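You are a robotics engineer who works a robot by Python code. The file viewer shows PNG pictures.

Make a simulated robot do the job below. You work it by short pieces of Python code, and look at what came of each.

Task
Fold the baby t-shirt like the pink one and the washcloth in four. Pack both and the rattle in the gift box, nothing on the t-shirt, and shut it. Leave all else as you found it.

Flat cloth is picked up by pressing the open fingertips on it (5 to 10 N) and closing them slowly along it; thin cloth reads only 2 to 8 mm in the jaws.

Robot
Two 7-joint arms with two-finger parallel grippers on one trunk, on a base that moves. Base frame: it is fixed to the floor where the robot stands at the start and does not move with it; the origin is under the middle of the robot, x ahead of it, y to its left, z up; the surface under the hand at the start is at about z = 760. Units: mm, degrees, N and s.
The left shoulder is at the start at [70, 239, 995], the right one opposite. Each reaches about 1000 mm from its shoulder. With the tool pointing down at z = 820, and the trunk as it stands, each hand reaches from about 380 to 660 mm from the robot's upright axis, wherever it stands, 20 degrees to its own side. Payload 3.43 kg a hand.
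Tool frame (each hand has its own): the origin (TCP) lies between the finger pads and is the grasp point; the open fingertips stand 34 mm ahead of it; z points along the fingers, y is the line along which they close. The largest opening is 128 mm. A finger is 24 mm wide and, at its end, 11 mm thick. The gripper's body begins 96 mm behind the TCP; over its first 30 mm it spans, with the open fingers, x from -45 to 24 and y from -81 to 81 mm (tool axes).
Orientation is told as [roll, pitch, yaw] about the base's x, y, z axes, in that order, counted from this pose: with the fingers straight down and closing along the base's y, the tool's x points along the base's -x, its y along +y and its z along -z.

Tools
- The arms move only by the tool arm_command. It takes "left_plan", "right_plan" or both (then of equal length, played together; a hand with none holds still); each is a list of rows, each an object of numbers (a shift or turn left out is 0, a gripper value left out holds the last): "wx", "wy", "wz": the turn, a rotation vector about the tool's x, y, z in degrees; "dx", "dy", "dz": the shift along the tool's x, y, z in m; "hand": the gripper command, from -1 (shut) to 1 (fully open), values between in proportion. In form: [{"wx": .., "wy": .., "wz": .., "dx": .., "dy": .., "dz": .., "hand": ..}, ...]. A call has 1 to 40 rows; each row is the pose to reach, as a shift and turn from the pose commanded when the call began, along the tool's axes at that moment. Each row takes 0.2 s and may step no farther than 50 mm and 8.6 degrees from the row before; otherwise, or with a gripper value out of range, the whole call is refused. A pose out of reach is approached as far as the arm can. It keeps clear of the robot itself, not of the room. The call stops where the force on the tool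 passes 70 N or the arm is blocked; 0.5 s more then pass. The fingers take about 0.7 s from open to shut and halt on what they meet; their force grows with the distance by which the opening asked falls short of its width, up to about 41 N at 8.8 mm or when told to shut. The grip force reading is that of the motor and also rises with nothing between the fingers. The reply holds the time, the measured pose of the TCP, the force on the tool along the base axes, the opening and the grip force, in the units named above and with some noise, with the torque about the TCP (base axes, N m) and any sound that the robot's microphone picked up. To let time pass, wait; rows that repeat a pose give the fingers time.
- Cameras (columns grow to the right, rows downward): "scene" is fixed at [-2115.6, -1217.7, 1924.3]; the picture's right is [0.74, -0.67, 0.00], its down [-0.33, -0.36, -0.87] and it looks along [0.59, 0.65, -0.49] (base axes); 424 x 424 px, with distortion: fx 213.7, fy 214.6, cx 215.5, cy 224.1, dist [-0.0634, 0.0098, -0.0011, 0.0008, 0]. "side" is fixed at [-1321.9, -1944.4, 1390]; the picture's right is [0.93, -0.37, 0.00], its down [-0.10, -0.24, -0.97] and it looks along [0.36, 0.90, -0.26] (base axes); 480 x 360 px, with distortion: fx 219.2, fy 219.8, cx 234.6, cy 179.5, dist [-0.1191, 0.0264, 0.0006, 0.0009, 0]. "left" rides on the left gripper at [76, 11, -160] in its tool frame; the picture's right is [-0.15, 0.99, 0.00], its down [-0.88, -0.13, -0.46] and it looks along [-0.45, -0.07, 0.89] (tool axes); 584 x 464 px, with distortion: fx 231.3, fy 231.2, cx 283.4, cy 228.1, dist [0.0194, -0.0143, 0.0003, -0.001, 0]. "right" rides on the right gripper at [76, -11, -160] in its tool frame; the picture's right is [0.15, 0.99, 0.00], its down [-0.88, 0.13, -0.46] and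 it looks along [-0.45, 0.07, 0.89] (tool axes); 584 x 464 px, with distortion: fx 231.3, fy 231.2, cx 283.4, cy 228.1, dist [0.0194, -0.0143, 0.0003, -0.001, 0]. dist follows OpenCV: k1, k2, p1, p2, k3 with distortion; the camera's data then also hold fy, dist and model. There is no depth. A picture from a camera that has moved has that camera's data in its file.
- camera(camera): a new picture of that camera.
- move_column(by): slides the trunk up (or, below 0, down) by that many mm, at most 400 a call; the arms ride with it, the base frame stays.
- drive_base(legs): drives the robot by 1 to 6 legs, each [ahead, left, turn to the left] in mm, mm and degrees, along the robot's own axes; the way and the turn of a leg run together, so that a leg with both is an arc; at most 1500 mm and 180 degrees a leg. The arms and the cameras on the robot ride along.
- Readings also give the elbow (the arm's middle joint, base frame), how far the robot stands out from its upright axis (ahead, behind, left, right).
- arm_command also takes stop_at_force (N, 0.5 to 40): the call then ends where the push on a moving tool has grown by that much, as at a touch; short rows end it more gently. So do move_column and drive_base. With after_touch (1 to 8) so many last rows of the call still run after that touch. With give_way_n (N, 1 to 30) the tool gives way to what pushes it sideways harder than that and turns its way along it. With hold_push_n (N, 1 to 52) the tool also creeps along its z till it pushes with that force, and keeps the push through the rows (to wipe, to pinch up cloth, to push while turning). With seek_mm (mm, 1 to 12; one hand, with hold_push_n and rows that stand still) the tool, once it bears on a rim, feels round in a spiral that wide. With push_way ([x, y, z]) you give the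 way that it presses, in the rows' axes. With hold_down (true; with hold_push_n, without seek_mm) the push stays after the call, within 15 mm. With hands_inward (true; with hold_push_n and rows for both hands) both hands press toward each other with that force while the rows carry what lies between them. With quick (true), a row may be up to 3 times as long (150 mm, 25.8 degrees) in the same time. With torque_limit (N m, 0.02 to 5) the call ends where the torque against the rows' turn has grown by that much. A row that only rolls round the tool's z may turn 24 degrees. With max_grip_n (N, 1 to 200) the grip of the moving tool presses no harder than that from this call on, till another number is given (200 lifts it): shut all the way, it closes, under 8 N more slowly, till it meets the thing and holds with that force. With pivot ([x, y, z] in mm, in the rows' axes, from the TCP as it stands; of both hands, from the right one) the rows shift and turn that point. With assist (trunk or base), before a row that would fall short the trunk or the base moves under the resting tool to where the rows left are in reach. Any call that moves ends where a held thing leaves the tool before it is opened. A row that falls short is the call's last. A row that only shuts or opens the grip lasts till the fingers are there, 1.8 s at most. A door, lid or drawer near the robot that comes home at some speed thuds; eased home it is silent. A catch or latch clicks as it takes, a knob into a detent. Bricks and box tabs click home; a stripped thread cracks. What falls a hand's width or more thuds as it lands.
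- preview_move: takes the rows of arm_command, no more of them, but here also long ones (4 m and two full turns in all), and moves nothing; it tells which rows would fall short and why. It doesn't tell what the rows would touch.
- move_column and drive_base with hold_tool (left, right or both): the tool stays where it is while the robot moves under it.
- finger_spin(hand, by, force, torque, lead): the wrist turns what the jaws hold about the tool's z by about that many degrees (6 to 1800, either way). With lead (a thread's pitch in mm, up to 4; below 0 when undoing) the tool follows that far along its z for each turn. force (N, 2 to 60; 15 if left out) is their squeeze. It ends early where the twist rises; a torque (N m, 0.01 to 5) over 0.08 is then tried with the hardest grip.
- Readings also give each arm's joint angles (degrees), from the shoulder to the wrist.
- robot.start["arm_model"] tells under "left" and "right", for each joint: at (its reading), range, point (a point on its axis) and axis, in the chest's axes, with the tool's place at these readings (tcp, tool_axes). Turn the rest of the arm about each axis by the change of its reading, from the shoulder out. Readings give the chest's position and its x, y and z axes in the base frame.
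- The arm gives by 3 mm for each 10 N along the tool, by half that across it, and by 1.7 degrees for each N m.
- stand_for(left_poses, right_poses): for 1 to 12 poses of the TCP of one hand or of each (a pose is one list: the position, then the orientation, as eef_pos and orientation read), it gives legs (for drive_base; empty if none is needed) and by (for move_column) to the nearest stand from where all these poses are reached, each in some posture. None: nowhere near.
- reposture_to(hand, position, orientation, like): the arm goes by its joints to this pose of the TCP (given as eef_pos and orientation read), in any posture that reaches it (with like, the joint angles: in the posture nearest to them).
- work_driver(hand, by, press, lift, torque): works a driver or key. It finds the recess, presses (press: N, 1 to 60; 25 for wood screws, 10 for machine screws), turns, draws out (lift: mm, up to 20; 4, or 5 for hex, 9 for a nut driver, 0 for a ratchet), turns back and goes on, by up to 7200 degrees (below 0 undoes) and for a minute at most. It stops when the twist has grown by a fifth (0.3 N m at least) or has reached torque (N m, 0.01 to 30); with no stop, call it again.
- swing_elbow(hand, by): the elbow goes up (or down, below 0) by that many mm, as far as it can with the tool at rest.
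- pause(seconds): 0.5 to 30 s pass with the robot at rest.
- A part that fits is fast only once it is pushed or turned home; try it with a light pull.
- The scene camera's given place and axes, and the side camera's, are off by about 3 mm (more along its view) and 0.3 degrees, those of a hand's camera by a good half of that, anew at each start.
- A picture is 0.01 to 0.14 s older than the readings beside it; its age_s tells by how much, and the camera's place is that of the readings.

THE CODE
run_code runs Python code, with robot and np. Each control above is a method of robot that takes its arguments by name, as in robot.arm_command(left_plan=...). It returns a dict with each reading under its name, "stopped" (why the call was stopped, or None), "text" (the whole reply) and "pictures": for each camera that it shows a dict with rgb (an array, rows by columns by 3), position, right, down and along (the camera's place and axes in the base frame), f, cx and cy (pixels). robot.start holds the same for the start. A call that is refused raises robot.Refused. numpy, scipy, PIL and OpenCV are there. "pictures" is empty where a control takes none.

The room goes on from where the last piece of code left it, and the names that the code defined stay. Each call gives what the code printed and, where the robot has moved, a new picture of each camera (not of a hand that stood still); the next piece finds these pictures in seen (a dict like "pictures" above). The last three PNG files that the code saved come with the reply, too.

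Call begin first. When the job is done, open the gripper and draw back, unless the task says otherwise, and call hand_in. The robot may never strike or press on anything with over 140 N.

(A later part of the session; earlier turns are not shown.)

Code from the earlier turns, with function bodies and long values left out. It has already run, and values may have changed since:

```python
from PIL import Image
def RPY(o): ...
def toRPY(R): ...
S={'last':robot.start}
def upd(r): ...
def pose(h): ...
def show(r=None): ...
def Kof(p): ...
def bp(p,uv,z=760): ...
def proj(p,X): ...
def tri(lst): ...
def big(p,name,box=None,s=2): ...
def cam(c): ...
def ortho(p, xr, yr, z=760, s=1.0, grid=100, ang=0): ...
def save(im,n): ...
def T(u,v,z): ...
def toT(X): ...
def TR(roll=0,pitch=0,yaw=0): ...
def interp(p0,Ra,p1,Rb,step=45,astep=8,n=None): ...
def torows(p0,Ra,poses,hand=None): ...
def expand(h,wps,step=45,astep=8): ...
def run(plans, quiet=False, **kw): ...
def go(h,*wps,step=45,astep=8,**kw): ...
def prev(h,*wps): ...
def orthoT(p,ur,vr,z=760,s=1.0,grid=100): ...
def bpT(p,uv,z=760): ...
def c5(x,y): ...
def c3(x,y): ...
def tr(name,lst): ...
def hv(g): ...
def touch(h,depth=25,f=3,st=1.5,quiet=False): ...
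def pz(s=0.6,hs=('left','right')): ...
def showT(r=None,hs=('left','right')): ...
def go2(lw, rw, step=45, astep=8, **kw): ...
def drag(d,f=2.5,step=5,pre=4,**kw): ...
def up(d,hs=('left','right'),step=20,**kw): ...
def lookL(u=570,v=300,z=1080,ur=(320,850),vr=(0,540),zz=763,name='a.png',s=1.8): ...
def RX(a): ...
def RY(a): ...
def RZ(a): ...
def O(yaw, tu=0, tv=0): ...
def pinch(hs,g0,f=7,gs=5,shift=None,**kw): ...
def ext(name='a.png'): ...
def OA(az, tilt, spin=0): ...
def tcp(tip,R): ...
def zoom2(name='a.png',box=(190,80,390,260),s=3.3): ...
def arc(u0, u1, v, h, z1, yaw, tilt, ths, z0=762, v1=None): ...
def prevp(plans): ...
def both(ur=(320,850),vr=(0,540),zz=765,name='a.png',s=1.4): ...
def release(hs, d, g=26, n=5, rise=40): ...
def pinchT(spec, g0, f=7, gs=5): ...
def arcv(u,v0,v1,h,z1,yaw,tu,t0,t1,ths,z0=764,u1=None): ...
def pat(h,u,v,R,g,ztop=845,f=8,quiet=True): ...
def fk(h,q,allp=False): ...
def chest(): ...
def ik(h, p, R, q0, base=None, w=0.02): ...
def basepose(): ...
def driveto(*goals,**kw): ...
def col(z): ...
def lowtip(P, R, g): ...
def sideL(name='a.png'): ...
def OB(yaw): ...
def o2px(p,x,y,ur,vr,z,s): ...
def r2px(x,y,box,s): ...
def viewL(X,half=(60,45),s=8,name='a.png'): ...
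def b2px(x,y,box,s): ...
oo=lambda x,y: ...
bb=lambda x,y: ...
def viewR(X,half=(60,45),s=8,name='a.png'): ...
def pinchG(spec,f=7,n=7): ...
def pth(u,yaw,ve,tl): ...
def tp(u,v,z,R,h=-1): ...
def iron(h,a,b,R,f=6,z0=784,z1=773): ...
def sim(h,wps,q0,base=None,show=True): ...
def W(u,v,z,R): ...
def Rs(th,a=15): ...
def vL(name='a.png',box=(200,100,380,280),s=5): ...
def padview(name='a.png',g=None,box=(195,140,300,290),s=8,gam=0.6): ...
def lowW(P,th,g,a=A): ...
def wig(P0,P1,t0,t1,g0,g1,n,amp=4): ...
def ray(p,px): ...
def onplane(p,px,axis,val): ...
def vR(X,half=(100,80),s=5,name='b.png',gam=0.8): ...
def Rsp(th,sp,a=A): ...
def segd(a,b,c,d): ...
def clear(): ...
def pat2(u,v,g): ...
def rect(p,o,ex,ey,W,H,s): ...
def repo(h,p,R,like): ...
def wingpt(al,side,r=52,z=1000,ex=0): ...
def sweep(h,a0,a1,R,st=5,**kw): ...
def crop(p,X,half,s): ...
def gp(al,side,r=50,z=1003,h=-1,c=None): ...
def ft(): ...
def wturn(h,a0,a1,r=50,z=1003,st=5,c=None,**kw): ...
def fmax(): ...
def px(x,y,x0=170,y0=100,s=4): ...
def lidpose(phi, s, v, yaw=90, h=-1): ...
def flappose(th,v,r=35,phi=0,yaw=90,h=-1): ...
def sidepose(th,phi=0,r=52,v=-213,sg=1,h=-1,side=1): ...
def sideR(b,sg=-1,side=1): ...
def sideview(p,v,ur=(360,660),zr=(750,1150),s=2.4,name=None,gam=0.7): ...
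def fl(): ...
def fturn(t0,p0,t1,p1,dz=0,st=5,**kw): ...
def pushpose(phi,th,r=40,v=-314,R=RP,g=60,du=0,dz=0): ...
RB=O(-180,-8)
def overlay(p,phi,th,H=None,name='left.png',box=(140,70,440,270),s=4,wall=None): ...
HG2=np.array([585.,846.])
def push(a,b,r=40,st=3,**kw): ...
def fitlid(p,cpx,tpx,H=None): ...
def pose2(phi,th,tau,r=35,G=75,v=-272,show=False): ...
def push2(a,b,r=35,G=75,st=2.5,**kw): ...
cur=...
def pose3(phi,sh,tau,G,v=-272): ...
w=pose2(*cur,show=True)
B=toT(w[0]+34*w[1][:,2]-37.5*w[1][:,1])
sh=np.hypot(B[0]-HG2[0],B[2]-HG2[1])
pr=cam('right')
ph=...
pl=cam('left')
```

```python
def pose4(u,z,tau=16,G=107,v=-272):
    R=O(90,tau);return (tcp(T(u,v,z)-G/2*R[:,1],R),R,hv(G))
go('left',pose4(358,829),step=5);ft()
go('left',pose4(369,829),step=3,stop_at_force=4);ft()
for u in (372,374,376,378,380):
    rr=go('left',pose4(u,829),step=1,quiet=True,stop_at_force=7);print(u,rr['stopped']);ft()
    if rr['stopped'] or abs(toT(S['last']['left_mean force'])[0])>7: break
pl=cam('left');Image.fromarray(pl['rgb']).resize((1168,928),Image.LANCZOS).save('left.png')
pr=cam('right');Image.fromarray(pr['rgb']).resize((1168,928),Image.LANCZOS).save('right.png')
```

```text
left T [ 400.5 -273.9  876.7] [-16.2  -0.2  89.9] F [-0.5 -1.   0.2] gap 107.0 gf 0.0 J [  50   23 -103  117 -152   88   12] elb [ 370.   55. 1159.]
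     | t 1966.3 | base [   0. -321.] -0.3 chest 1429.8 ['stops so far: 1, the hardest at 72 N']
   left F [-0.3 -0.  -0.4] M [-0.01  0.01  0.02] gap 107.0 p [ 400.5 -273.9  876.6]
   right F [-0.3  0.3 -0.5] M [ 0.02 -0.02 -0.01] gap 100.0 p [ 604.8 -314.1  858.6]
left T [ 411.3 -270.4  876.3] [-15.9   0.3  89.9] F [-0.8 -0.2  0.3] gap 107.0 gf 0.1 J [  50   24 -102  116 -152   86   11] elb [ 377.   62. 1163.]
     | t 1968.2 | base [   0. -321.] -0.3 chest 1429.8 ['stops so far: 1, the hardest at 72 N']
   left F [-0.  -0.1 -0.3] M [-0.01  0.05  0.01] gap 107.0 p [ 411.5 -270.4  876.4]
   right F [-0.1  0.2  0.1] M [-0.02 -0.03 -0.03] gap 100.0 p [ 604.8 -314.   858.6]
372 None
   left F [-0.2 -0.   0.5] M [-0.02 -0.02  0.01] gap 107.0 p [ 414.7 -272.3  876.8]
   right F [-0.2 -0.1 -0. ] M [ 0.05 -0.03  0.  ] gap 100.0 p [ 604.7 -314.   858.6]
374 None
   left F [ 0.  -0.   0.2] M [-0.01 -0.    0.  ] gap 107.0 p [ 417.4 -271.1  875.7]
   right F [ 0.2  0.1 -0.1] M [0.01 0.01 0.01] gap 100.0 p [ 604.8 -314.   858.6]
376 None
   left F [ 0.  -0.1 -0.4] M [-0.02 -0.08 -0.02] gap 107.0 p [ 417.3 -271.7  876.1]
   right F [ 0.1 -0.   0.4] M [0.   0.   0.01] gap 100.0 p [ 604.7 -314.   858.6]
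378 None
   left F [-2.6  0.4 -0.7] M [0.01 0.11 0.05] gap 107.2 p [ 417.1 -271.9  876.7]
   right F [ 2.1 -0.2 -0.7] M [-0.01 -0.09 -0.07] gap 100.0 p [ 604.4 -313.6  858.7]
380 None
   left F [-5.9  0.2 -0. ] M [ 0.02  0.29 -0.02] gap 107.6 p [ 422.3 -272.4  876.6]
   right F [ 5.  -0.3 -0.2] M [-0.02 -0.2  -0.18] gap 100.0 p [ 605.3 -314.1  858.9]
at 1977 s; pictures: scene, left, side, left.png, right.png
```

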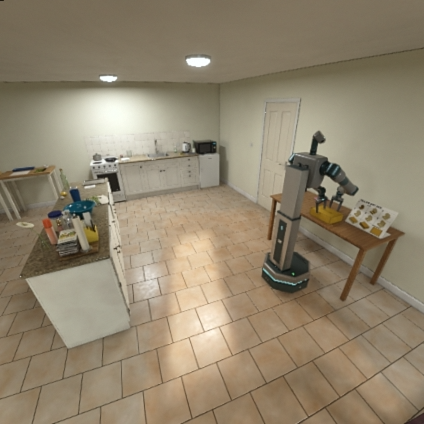

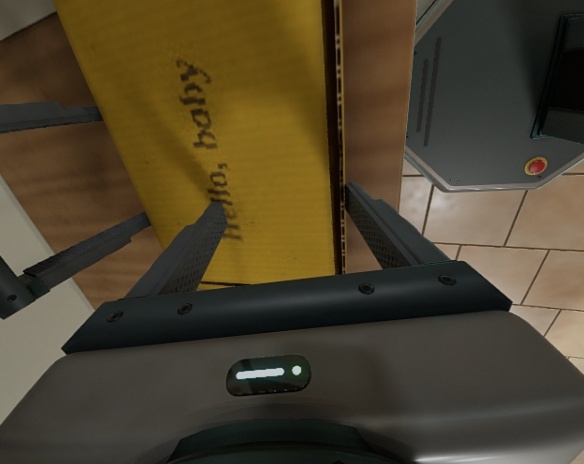

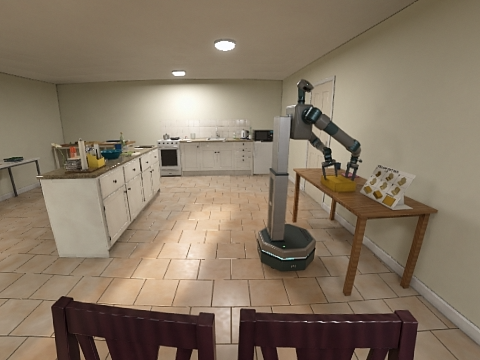

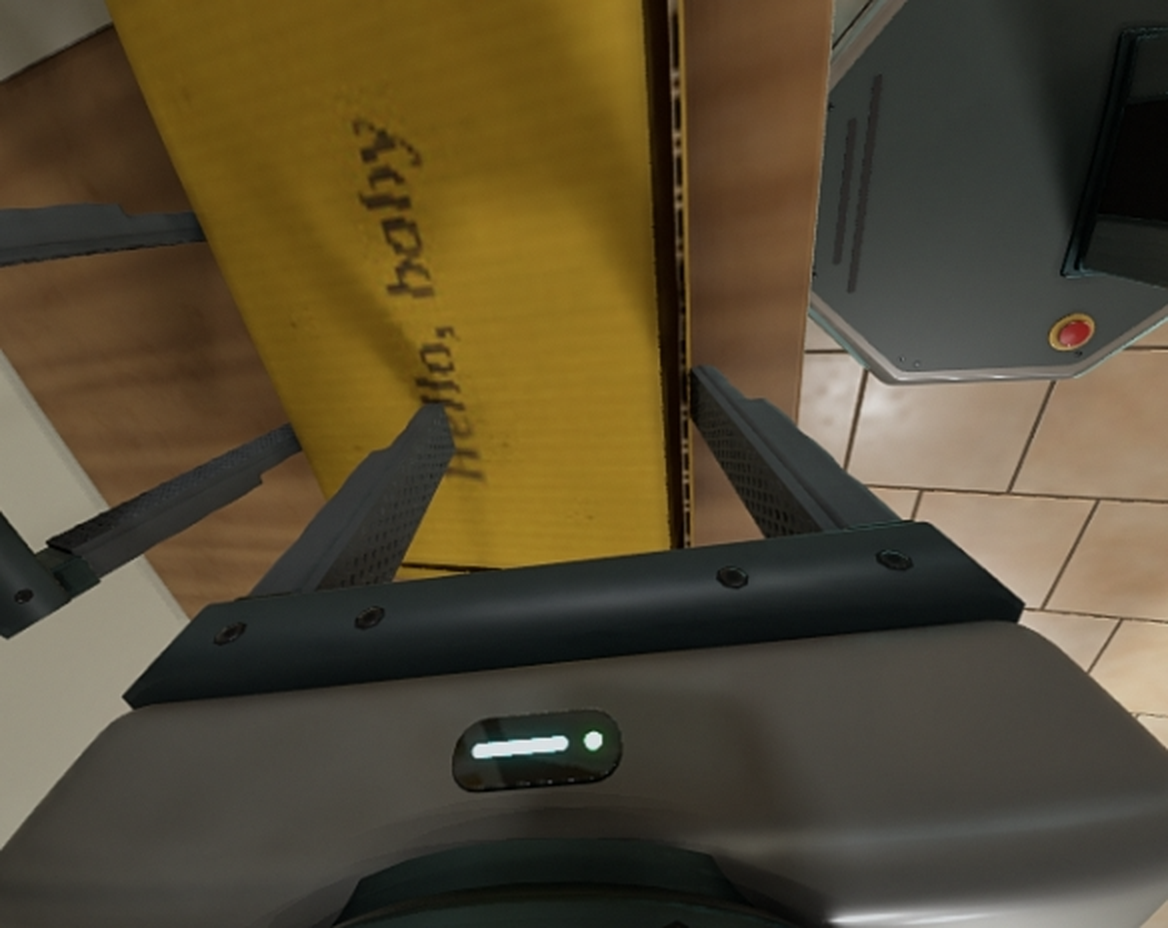

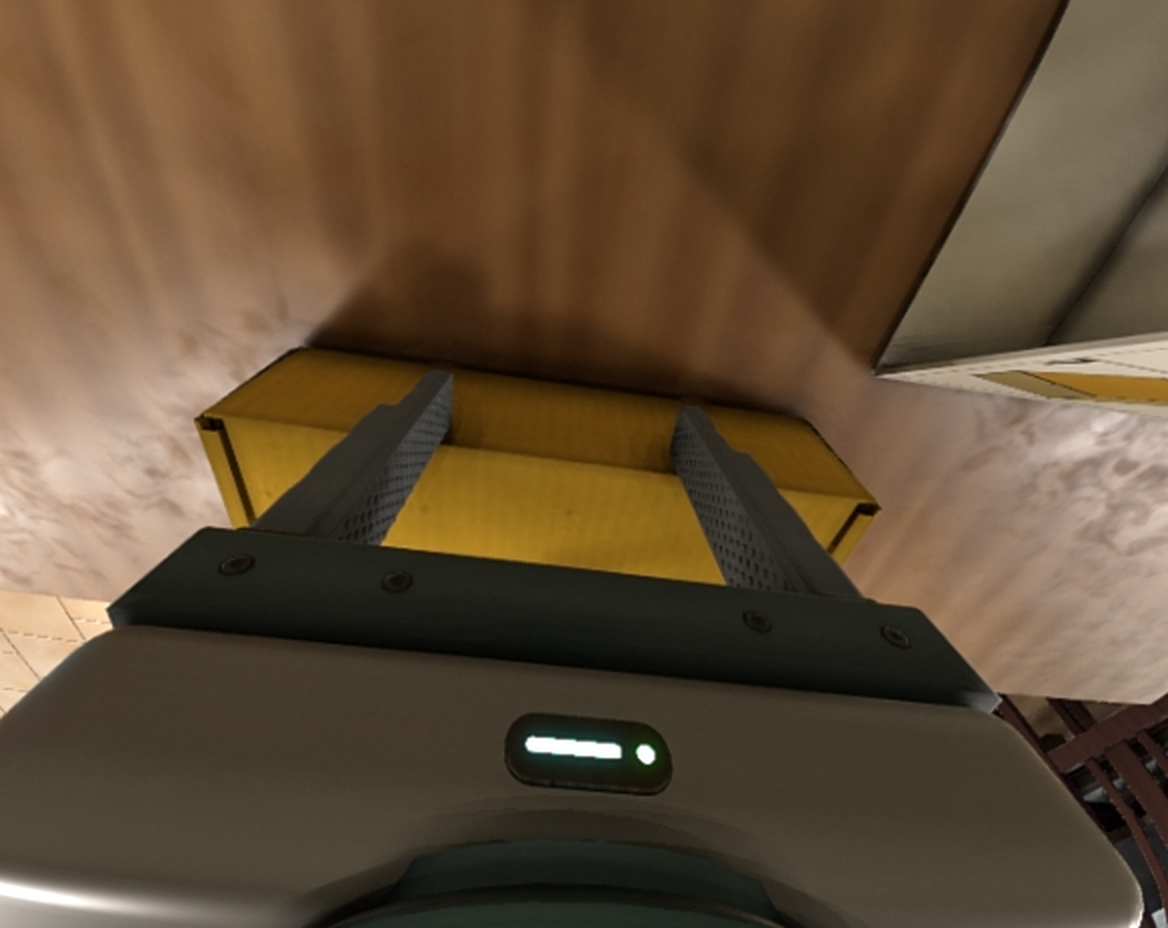

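```python
for u in (382,384):
    rr=go('left',pose4(u,829),step=1,quiet=True,stop_at_force=5);print(u,rr['stopped']);ft()
    if rr['stopped'] or abs(toT(S['last']['left_mean force'])[0])>9: break
upd(robot.pause(seconds=2))
a=cam('right')['rgb'][150:300,70:470]
go('left',pose4(372,829),step=1.5,quiet=True);go('left',pose4(360,829),step=4,quiet=True);ft()
b=cam('right')['rgb'][150:300,70:470]
Image.fromarray(np.vstack([a,b])).resize((1200,900),Image.LANCZOS).save('right.png')
pl=cam('left');Image.fromarray(pl['rgb']).resize((1168,928),Image.LANCZOS).save('left.png')
```

```text
382 None
   left F [-6.6 -0.   1.1] M [ 0.03  0.31 -0.04] gap 107.6 p [ 423.1 -271.5  876.9]
   right F [ 5.1  0.4 -0.1] M [ 0.   -0.18 -0.2 ] gap 100.0 p [ 605.3 -314.2  859. ]
384 None
   left F [-7.6  1.2  3.4] M [ 0.03  0.45 -0.09] gap 107.6 p [ 426.5 -272.9  876.9]
   right F [ 5.2 -0.2  0.1] M [ 0.   -0.18 -0.22] gap 100.0 p [ 605.3 -314.2  859. ]
   left F [-0.1  0.3  0.2] M [0.   0.02 0.02] gap 107.0 p [ 400.7 -271.7  875.8]
   right F [-0.  -0.1  0.2] M [-0.04 -0.03  0.01] gap 100.0 p [ 604.1 -314.8  857.7]
at 1986 s; pictures: scene, left, side, right.png, left.png
```

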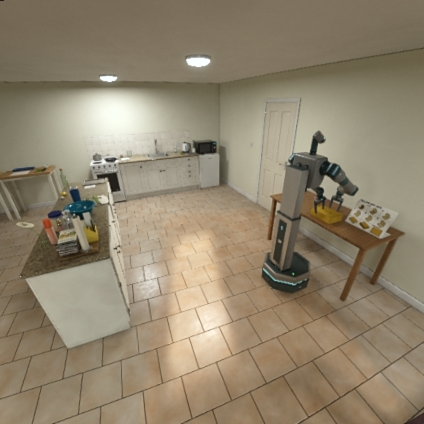

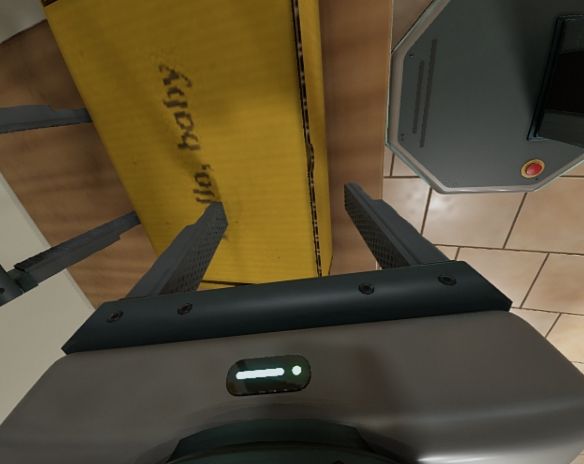

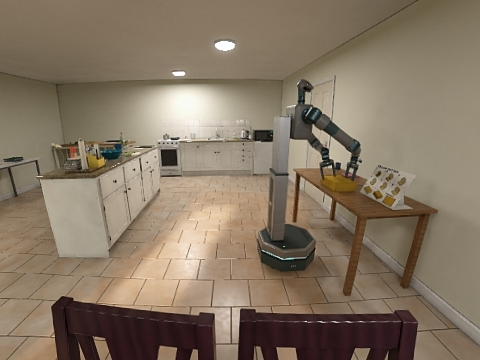

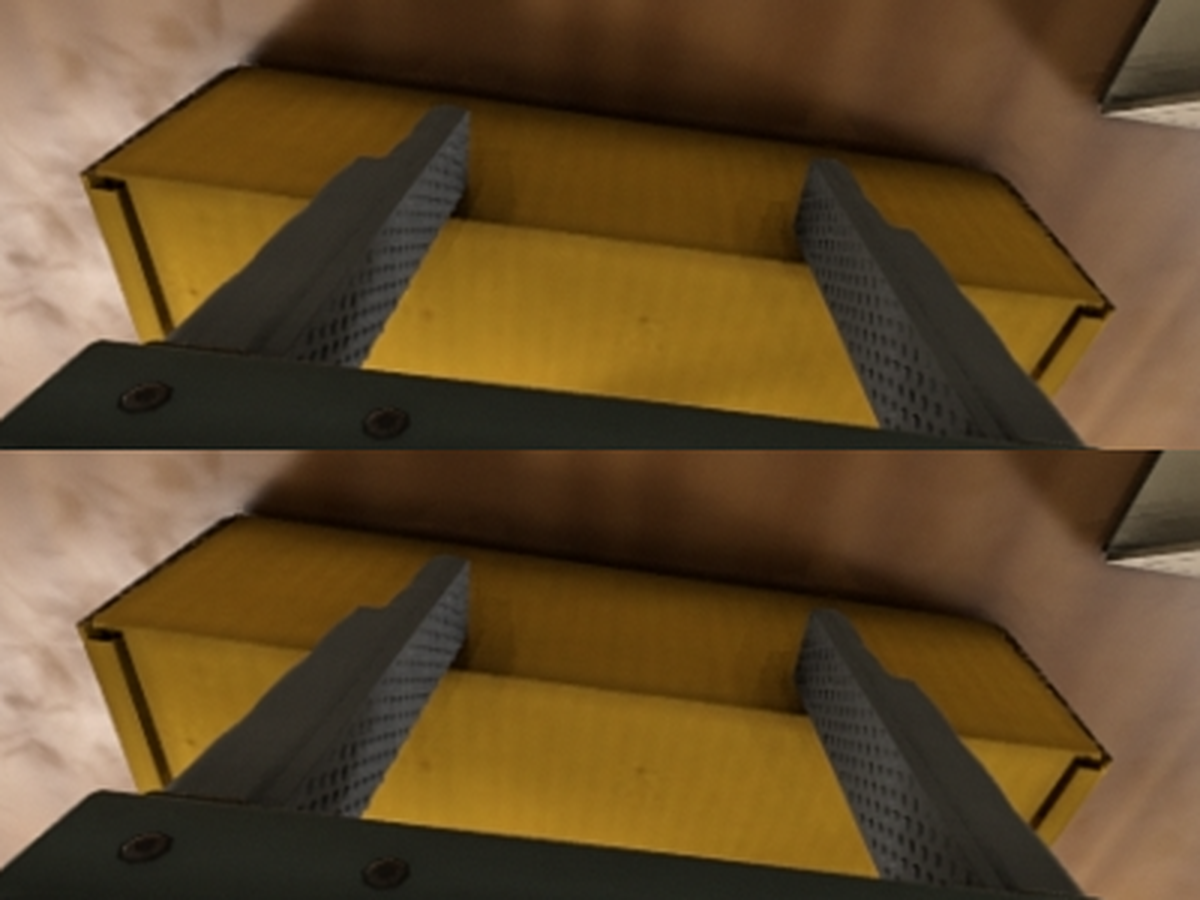

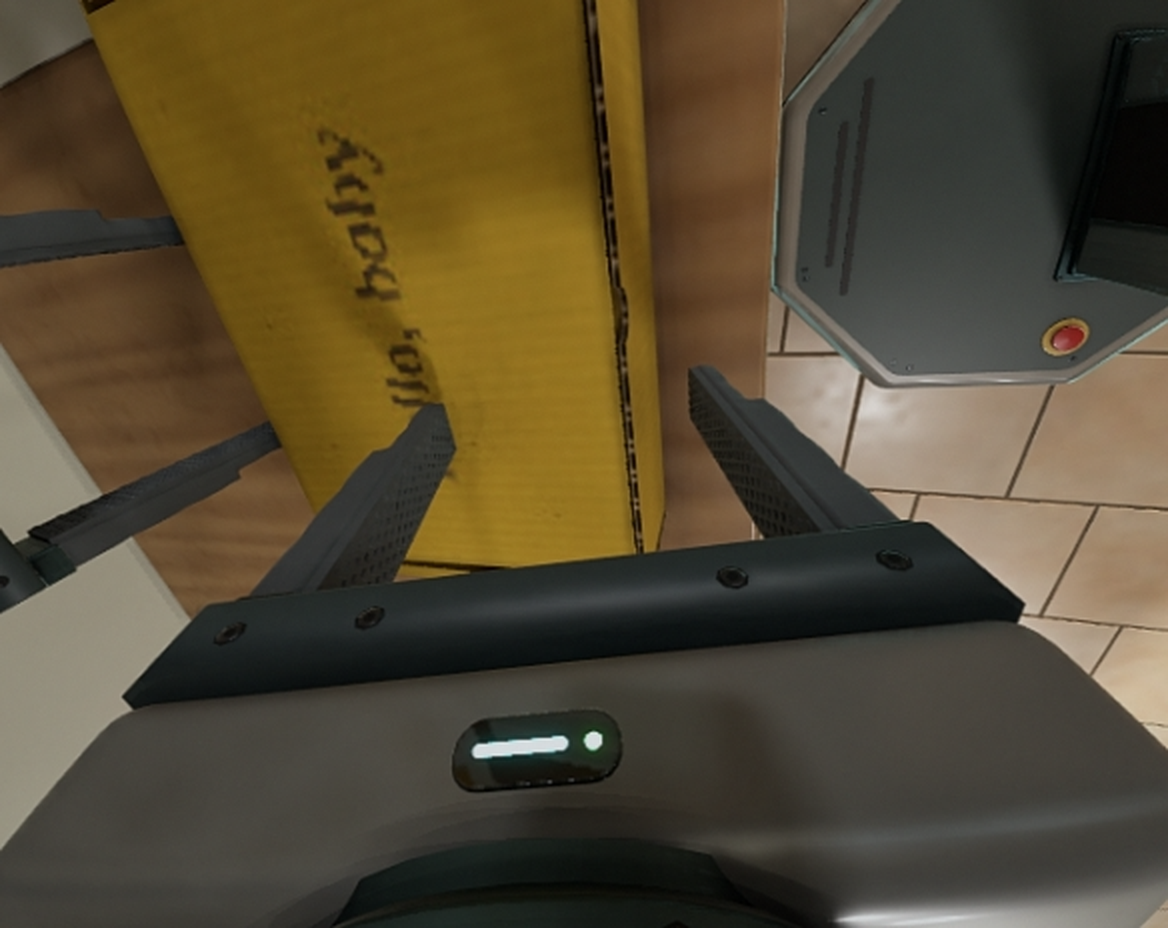

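```python
p,R=pose('right')
go('right',(p+T(15,0,0),R),step=5,quiet=True)
p,R=pose('left')
go('left',(p+[0,0,60],R),step=15,quiet=True)
go('left',tp(450,-120,1020,O(90),1))
go('right',tp(628,-314,1000,RB,1),step=30,quiet=True)
go('right',tp(600,-420,1080,O(-170),1),tp(490,-500,1080,O(-90),1))
# low side view with the left camera
go('left',tp(520,-30,1040,O(90,0,-45),1),tp(520,-40,1030,sideR(0,1),1),tp(500,-50,1000,sideR(-90,1),1),tp(480,-50,960,sideR(0,-1),1),tp(480,-60,925,sideR(0,-1),1))
pl=cam('left');a1=sideview(pl,-165,ur=(340,640),zr=(770,900),s=4)
pr=cam('right');Image.fromarray(pr['rgb']).resize((1168,928),Image.LANCZOS).save('right.png')
upd(robot.pause(seconds=30))
pl=cam('left');a2=sideview(pl,-165,ur=(340,640),zr=(770,900),s=4)
save(np.vstack([a1,a2]),'a.png')
```

```text
left T [ 452.5 -122.2 1053.4] [ 0.5 -0.1 89.6] F [-0.6 -0.3 -0.9] gap 127.8 gf 0.0 J [  68   46  -87  127 -110   89   -9] elb [ 370.  207. 1308.]
     | t 1990.3 | base [   0. -321.] -0.3 chest 1430.4 ['stops so far: 1, the hardest at 72 N']
right T [ 490.1 -501.6 1112.8] [ -0.3  -0.5 -89.8] F [-0.3  0.6  0. ] gap 127.7 gf 0.1 J [  74   42  -83  123 -102   93  -11] elb [ 395. -823. 1342.]
     | t 1995.8 | base [   0. -321.] -0.3 chest 1430.0 ['stops so far: 1, the hardest at 72 N']
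left T [479.5 -26.6 925.5] [145.6 -89.7 124.5] F [-0.5  0.4  0.9] gap 127.8 gf 0.1 J [ 43  48 -99  56   7  83  35] elb [ 277.  217. 1203.]
     | t 2003.9 | base [   0. -321.] -0.3 chest 1430.8 ['stops so far: 1, the hardest at 72 N']
at 2034 s; pictures: scene, right, left, side, right.png, a.png
```

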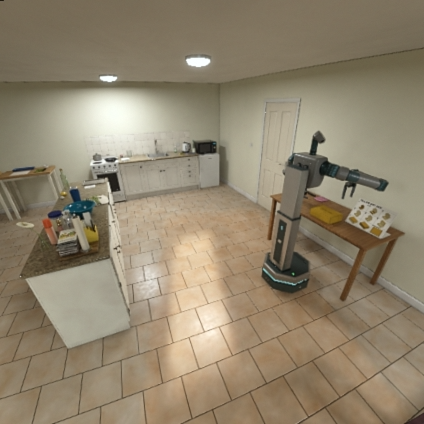

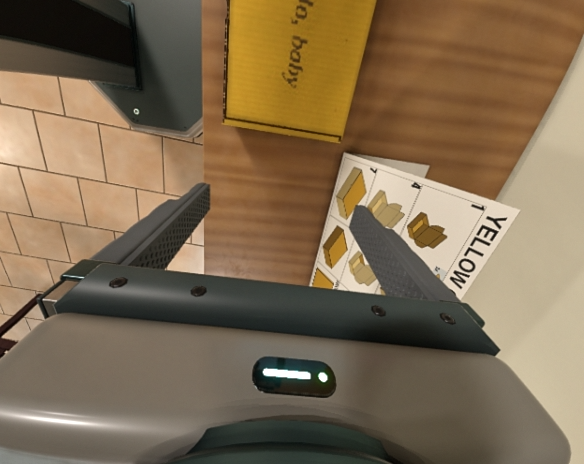

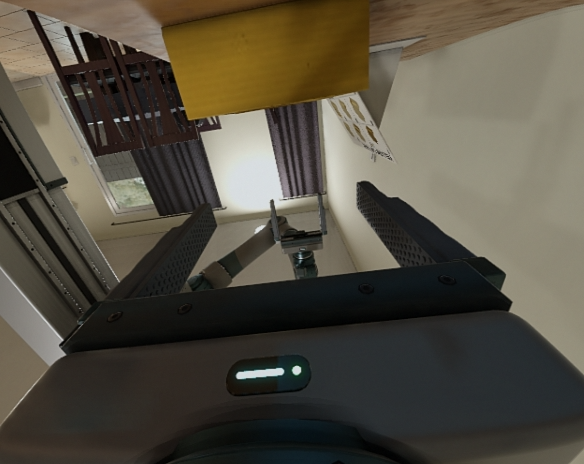

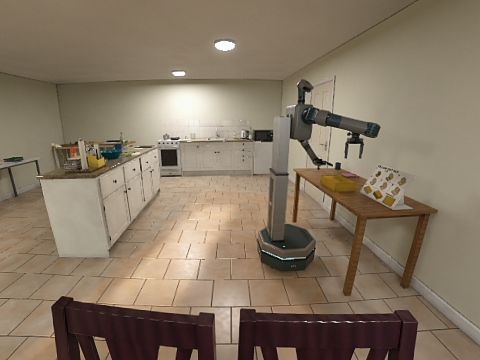

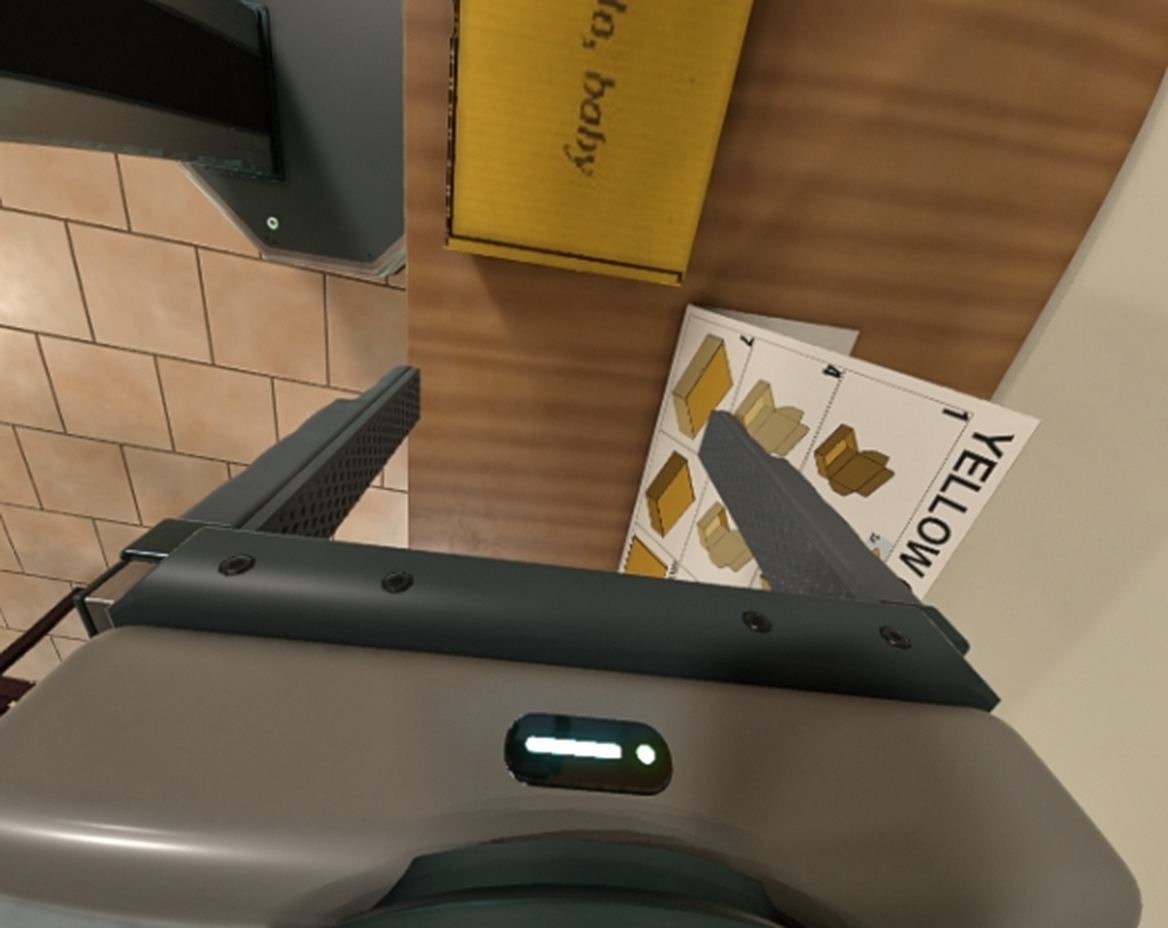

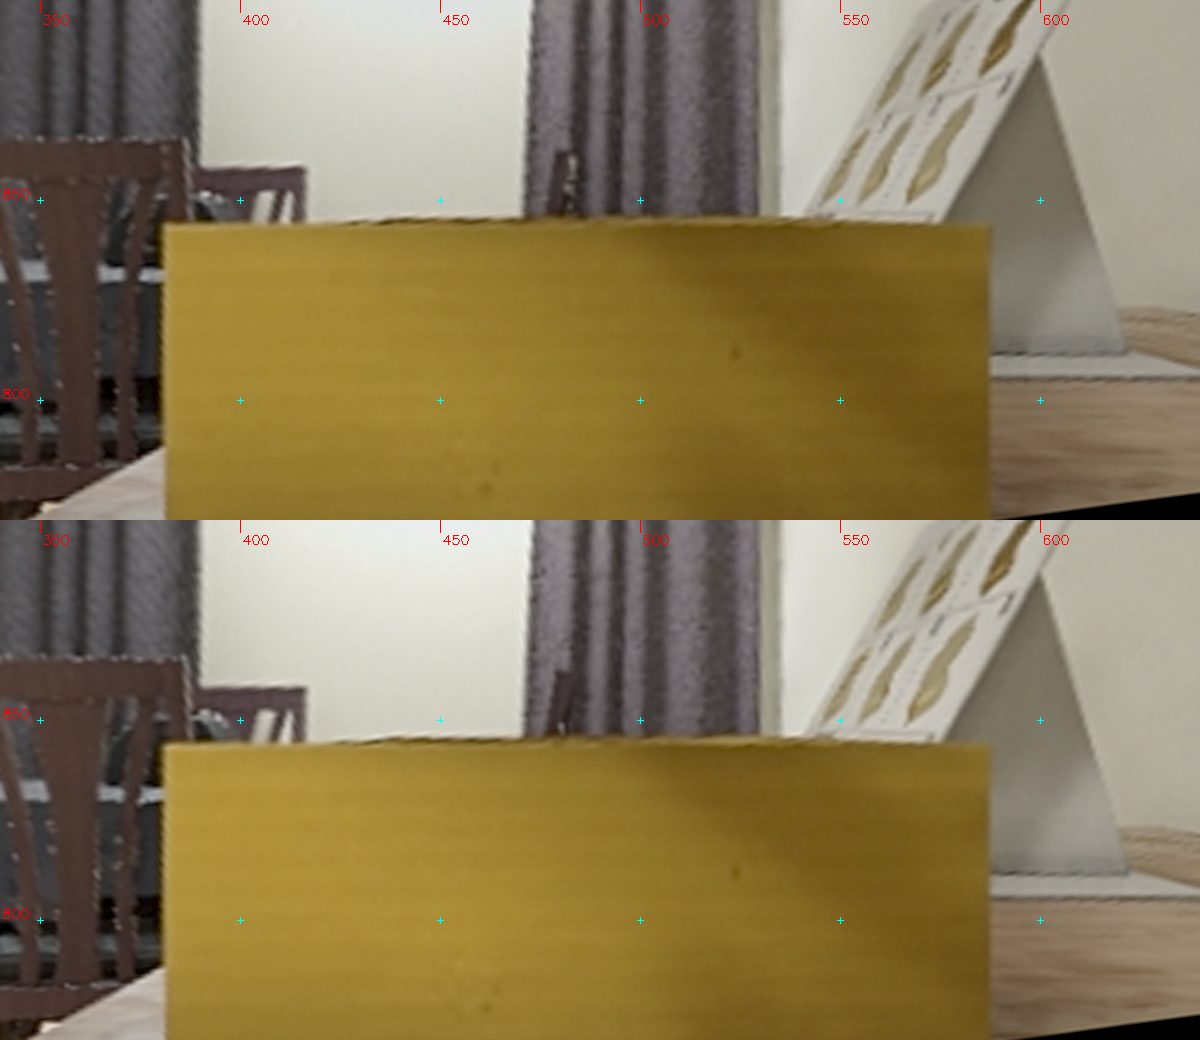

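```python
go('left',tp(490,-40,1000,sideR(0,-1),1),tp(510,-40,1040,sideR(-90,1),1),tp(520,-30,1060,sideR(0,1),1),tp(520,-20,1080,O(90,0,-45),1),tp(470,-40,1100,O(90),1))
go2([tp(470,-100,1100,O(0,10),1)],[tp(470,-540,1100,O(0,10),1)])
pl=cam('left');pr=cam('right')
save(np.hstack([pl['rgb'][::-1,::-1],pr['rgb'][::-1,::-1]]),'a.png')
save(orthoT(pl,(340,640),(-500,-130),z=843,s=2.5,grid=50),'b.png')
a=cam('scene');b=cam('side')
save(np.hstack([crop(a,T(550,-215,900),(60,60),6),crop(b,T(550,-315,900),(60,60),6)]),'c.png')
```

```text
left T [ 470.   -40.2 1134.4] [ 0.  -0.3 90.3] F [ 0.4 -0.4 -0.2] gap 127.8 gf 0.1 J [ 76  58 -83 128 -99  91 -20] elb [ 319.  265. 1374.]
     | t 2042.1 | base [   0. -321.] -0.3 chest 1428.7 ['stops so far: 1, the hardest at 72 N']
left T [ 465.3 -100.7 1134.3] [-0.1 -9.9 -0.4] F [-0.3  0.1 -0.8] gap 127.8 gf 0.0 J [  79   51  -90  136 -110   88  -95] elb [ 358.  230. 1380.]
right T [ 464.3 -540.7 1133. ] [ -0.  -10.1  -0.3] F [0.4 0.2 0.6] gap 127.7 gf 0.0 J [  80   51  -90  136 -111   88  -95] elb [ 354. -870. 1380.]
     | t 2045.1 | base [   0. -321.] -0.3 chest 1432.2 ['stops so far: 1, the hardest at 72 N']
at 2045 s; pictures: scene, right, left, side, a.png, b.png, c.png
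```

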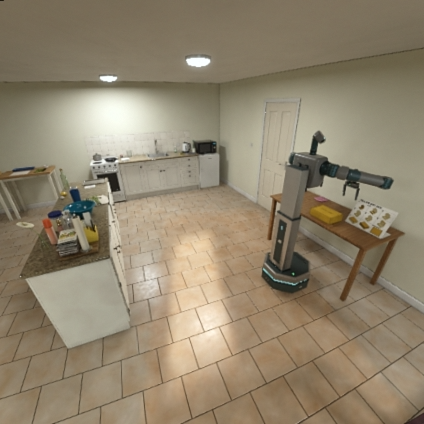

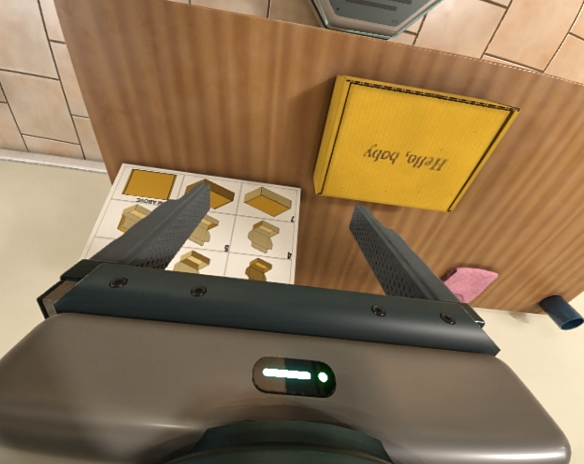

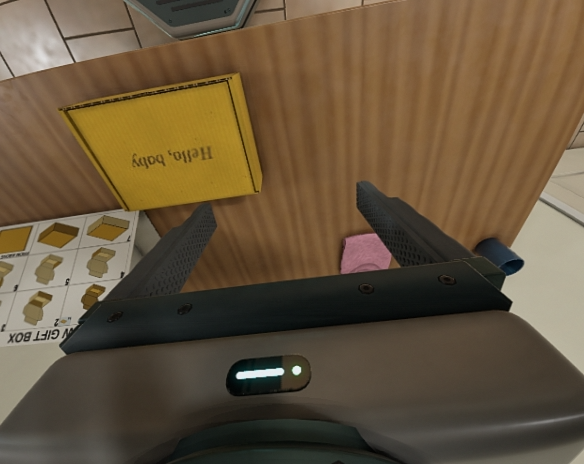

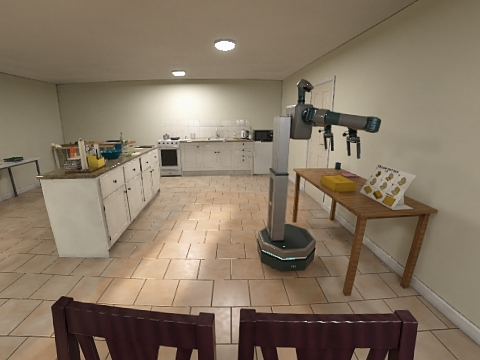

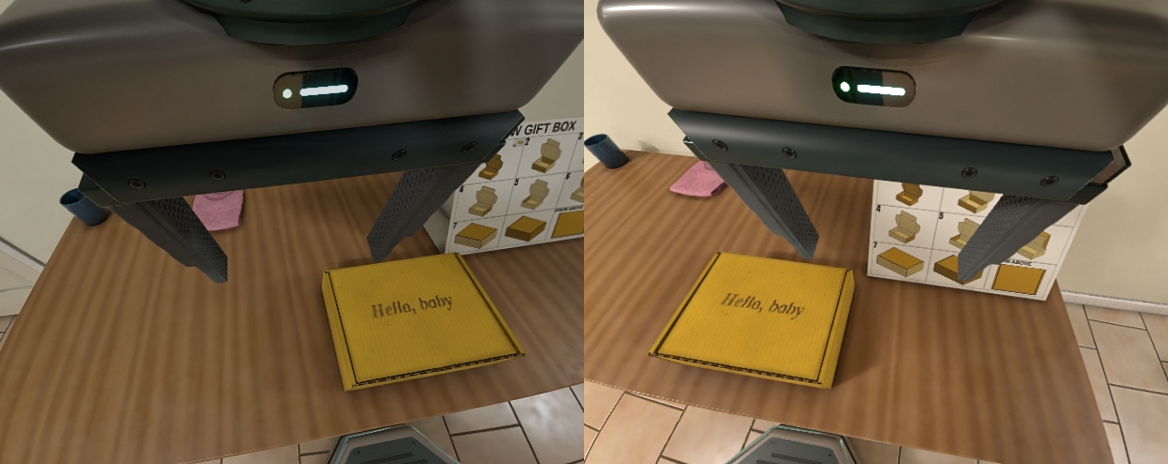

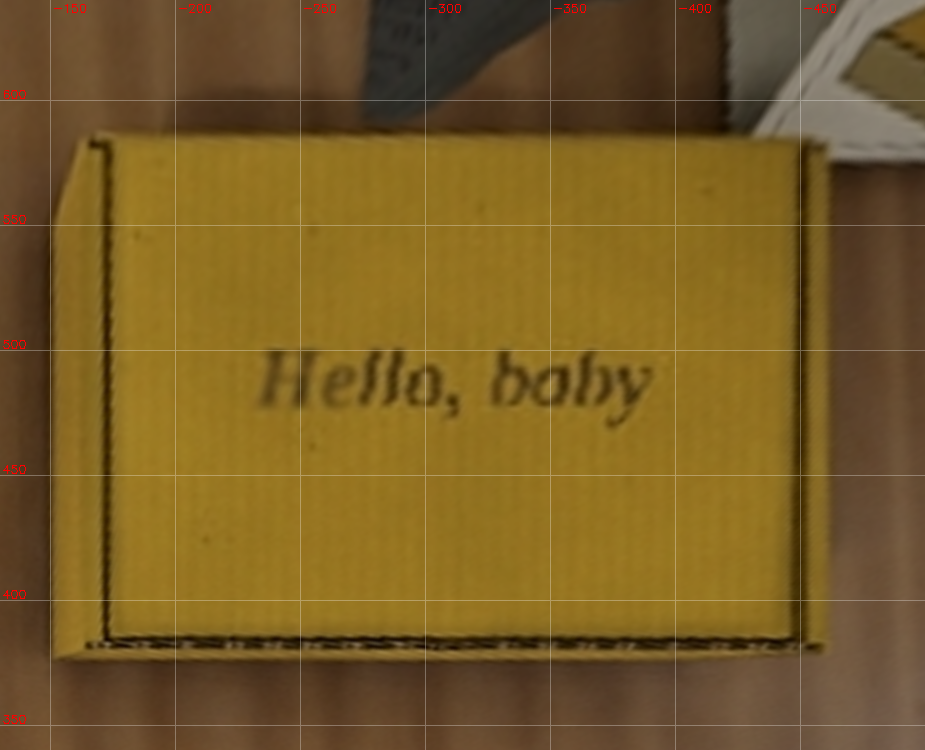

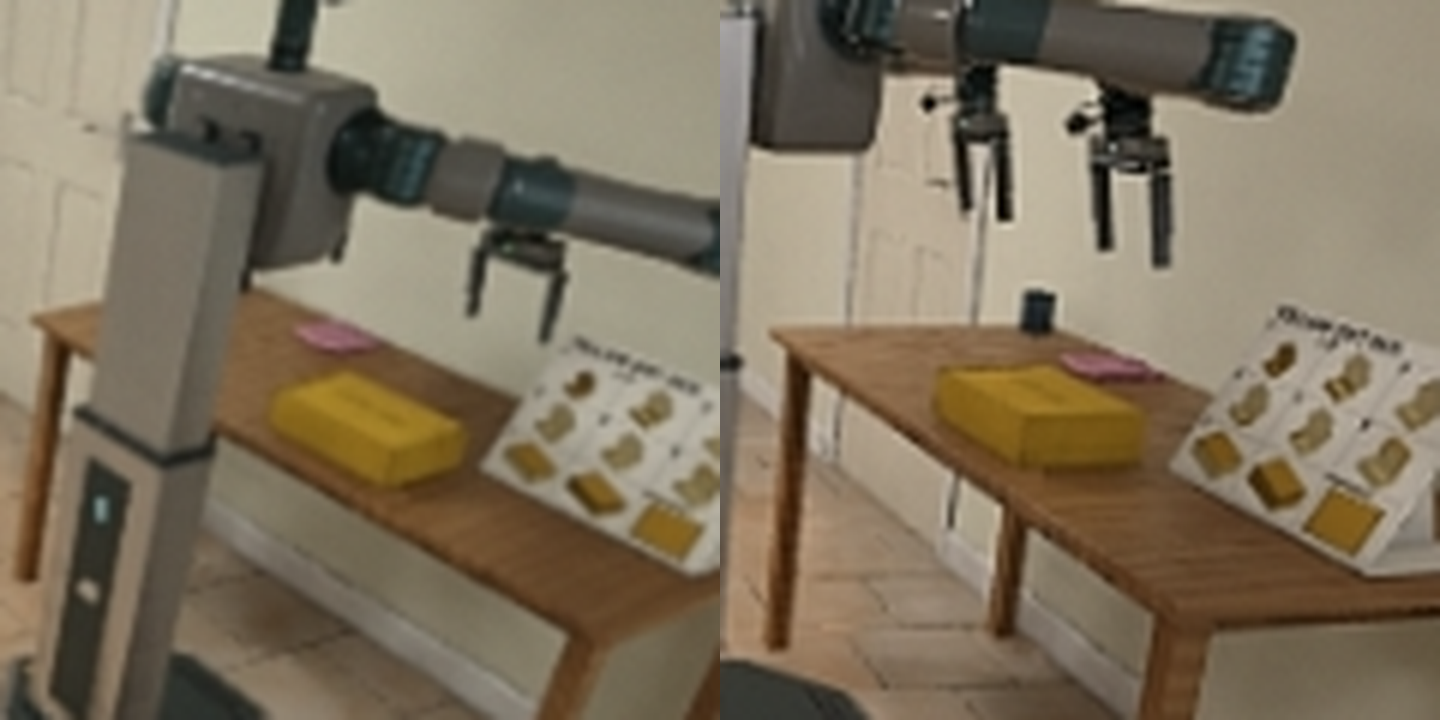

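Request:
hand_in()

```text
Handed in.
```

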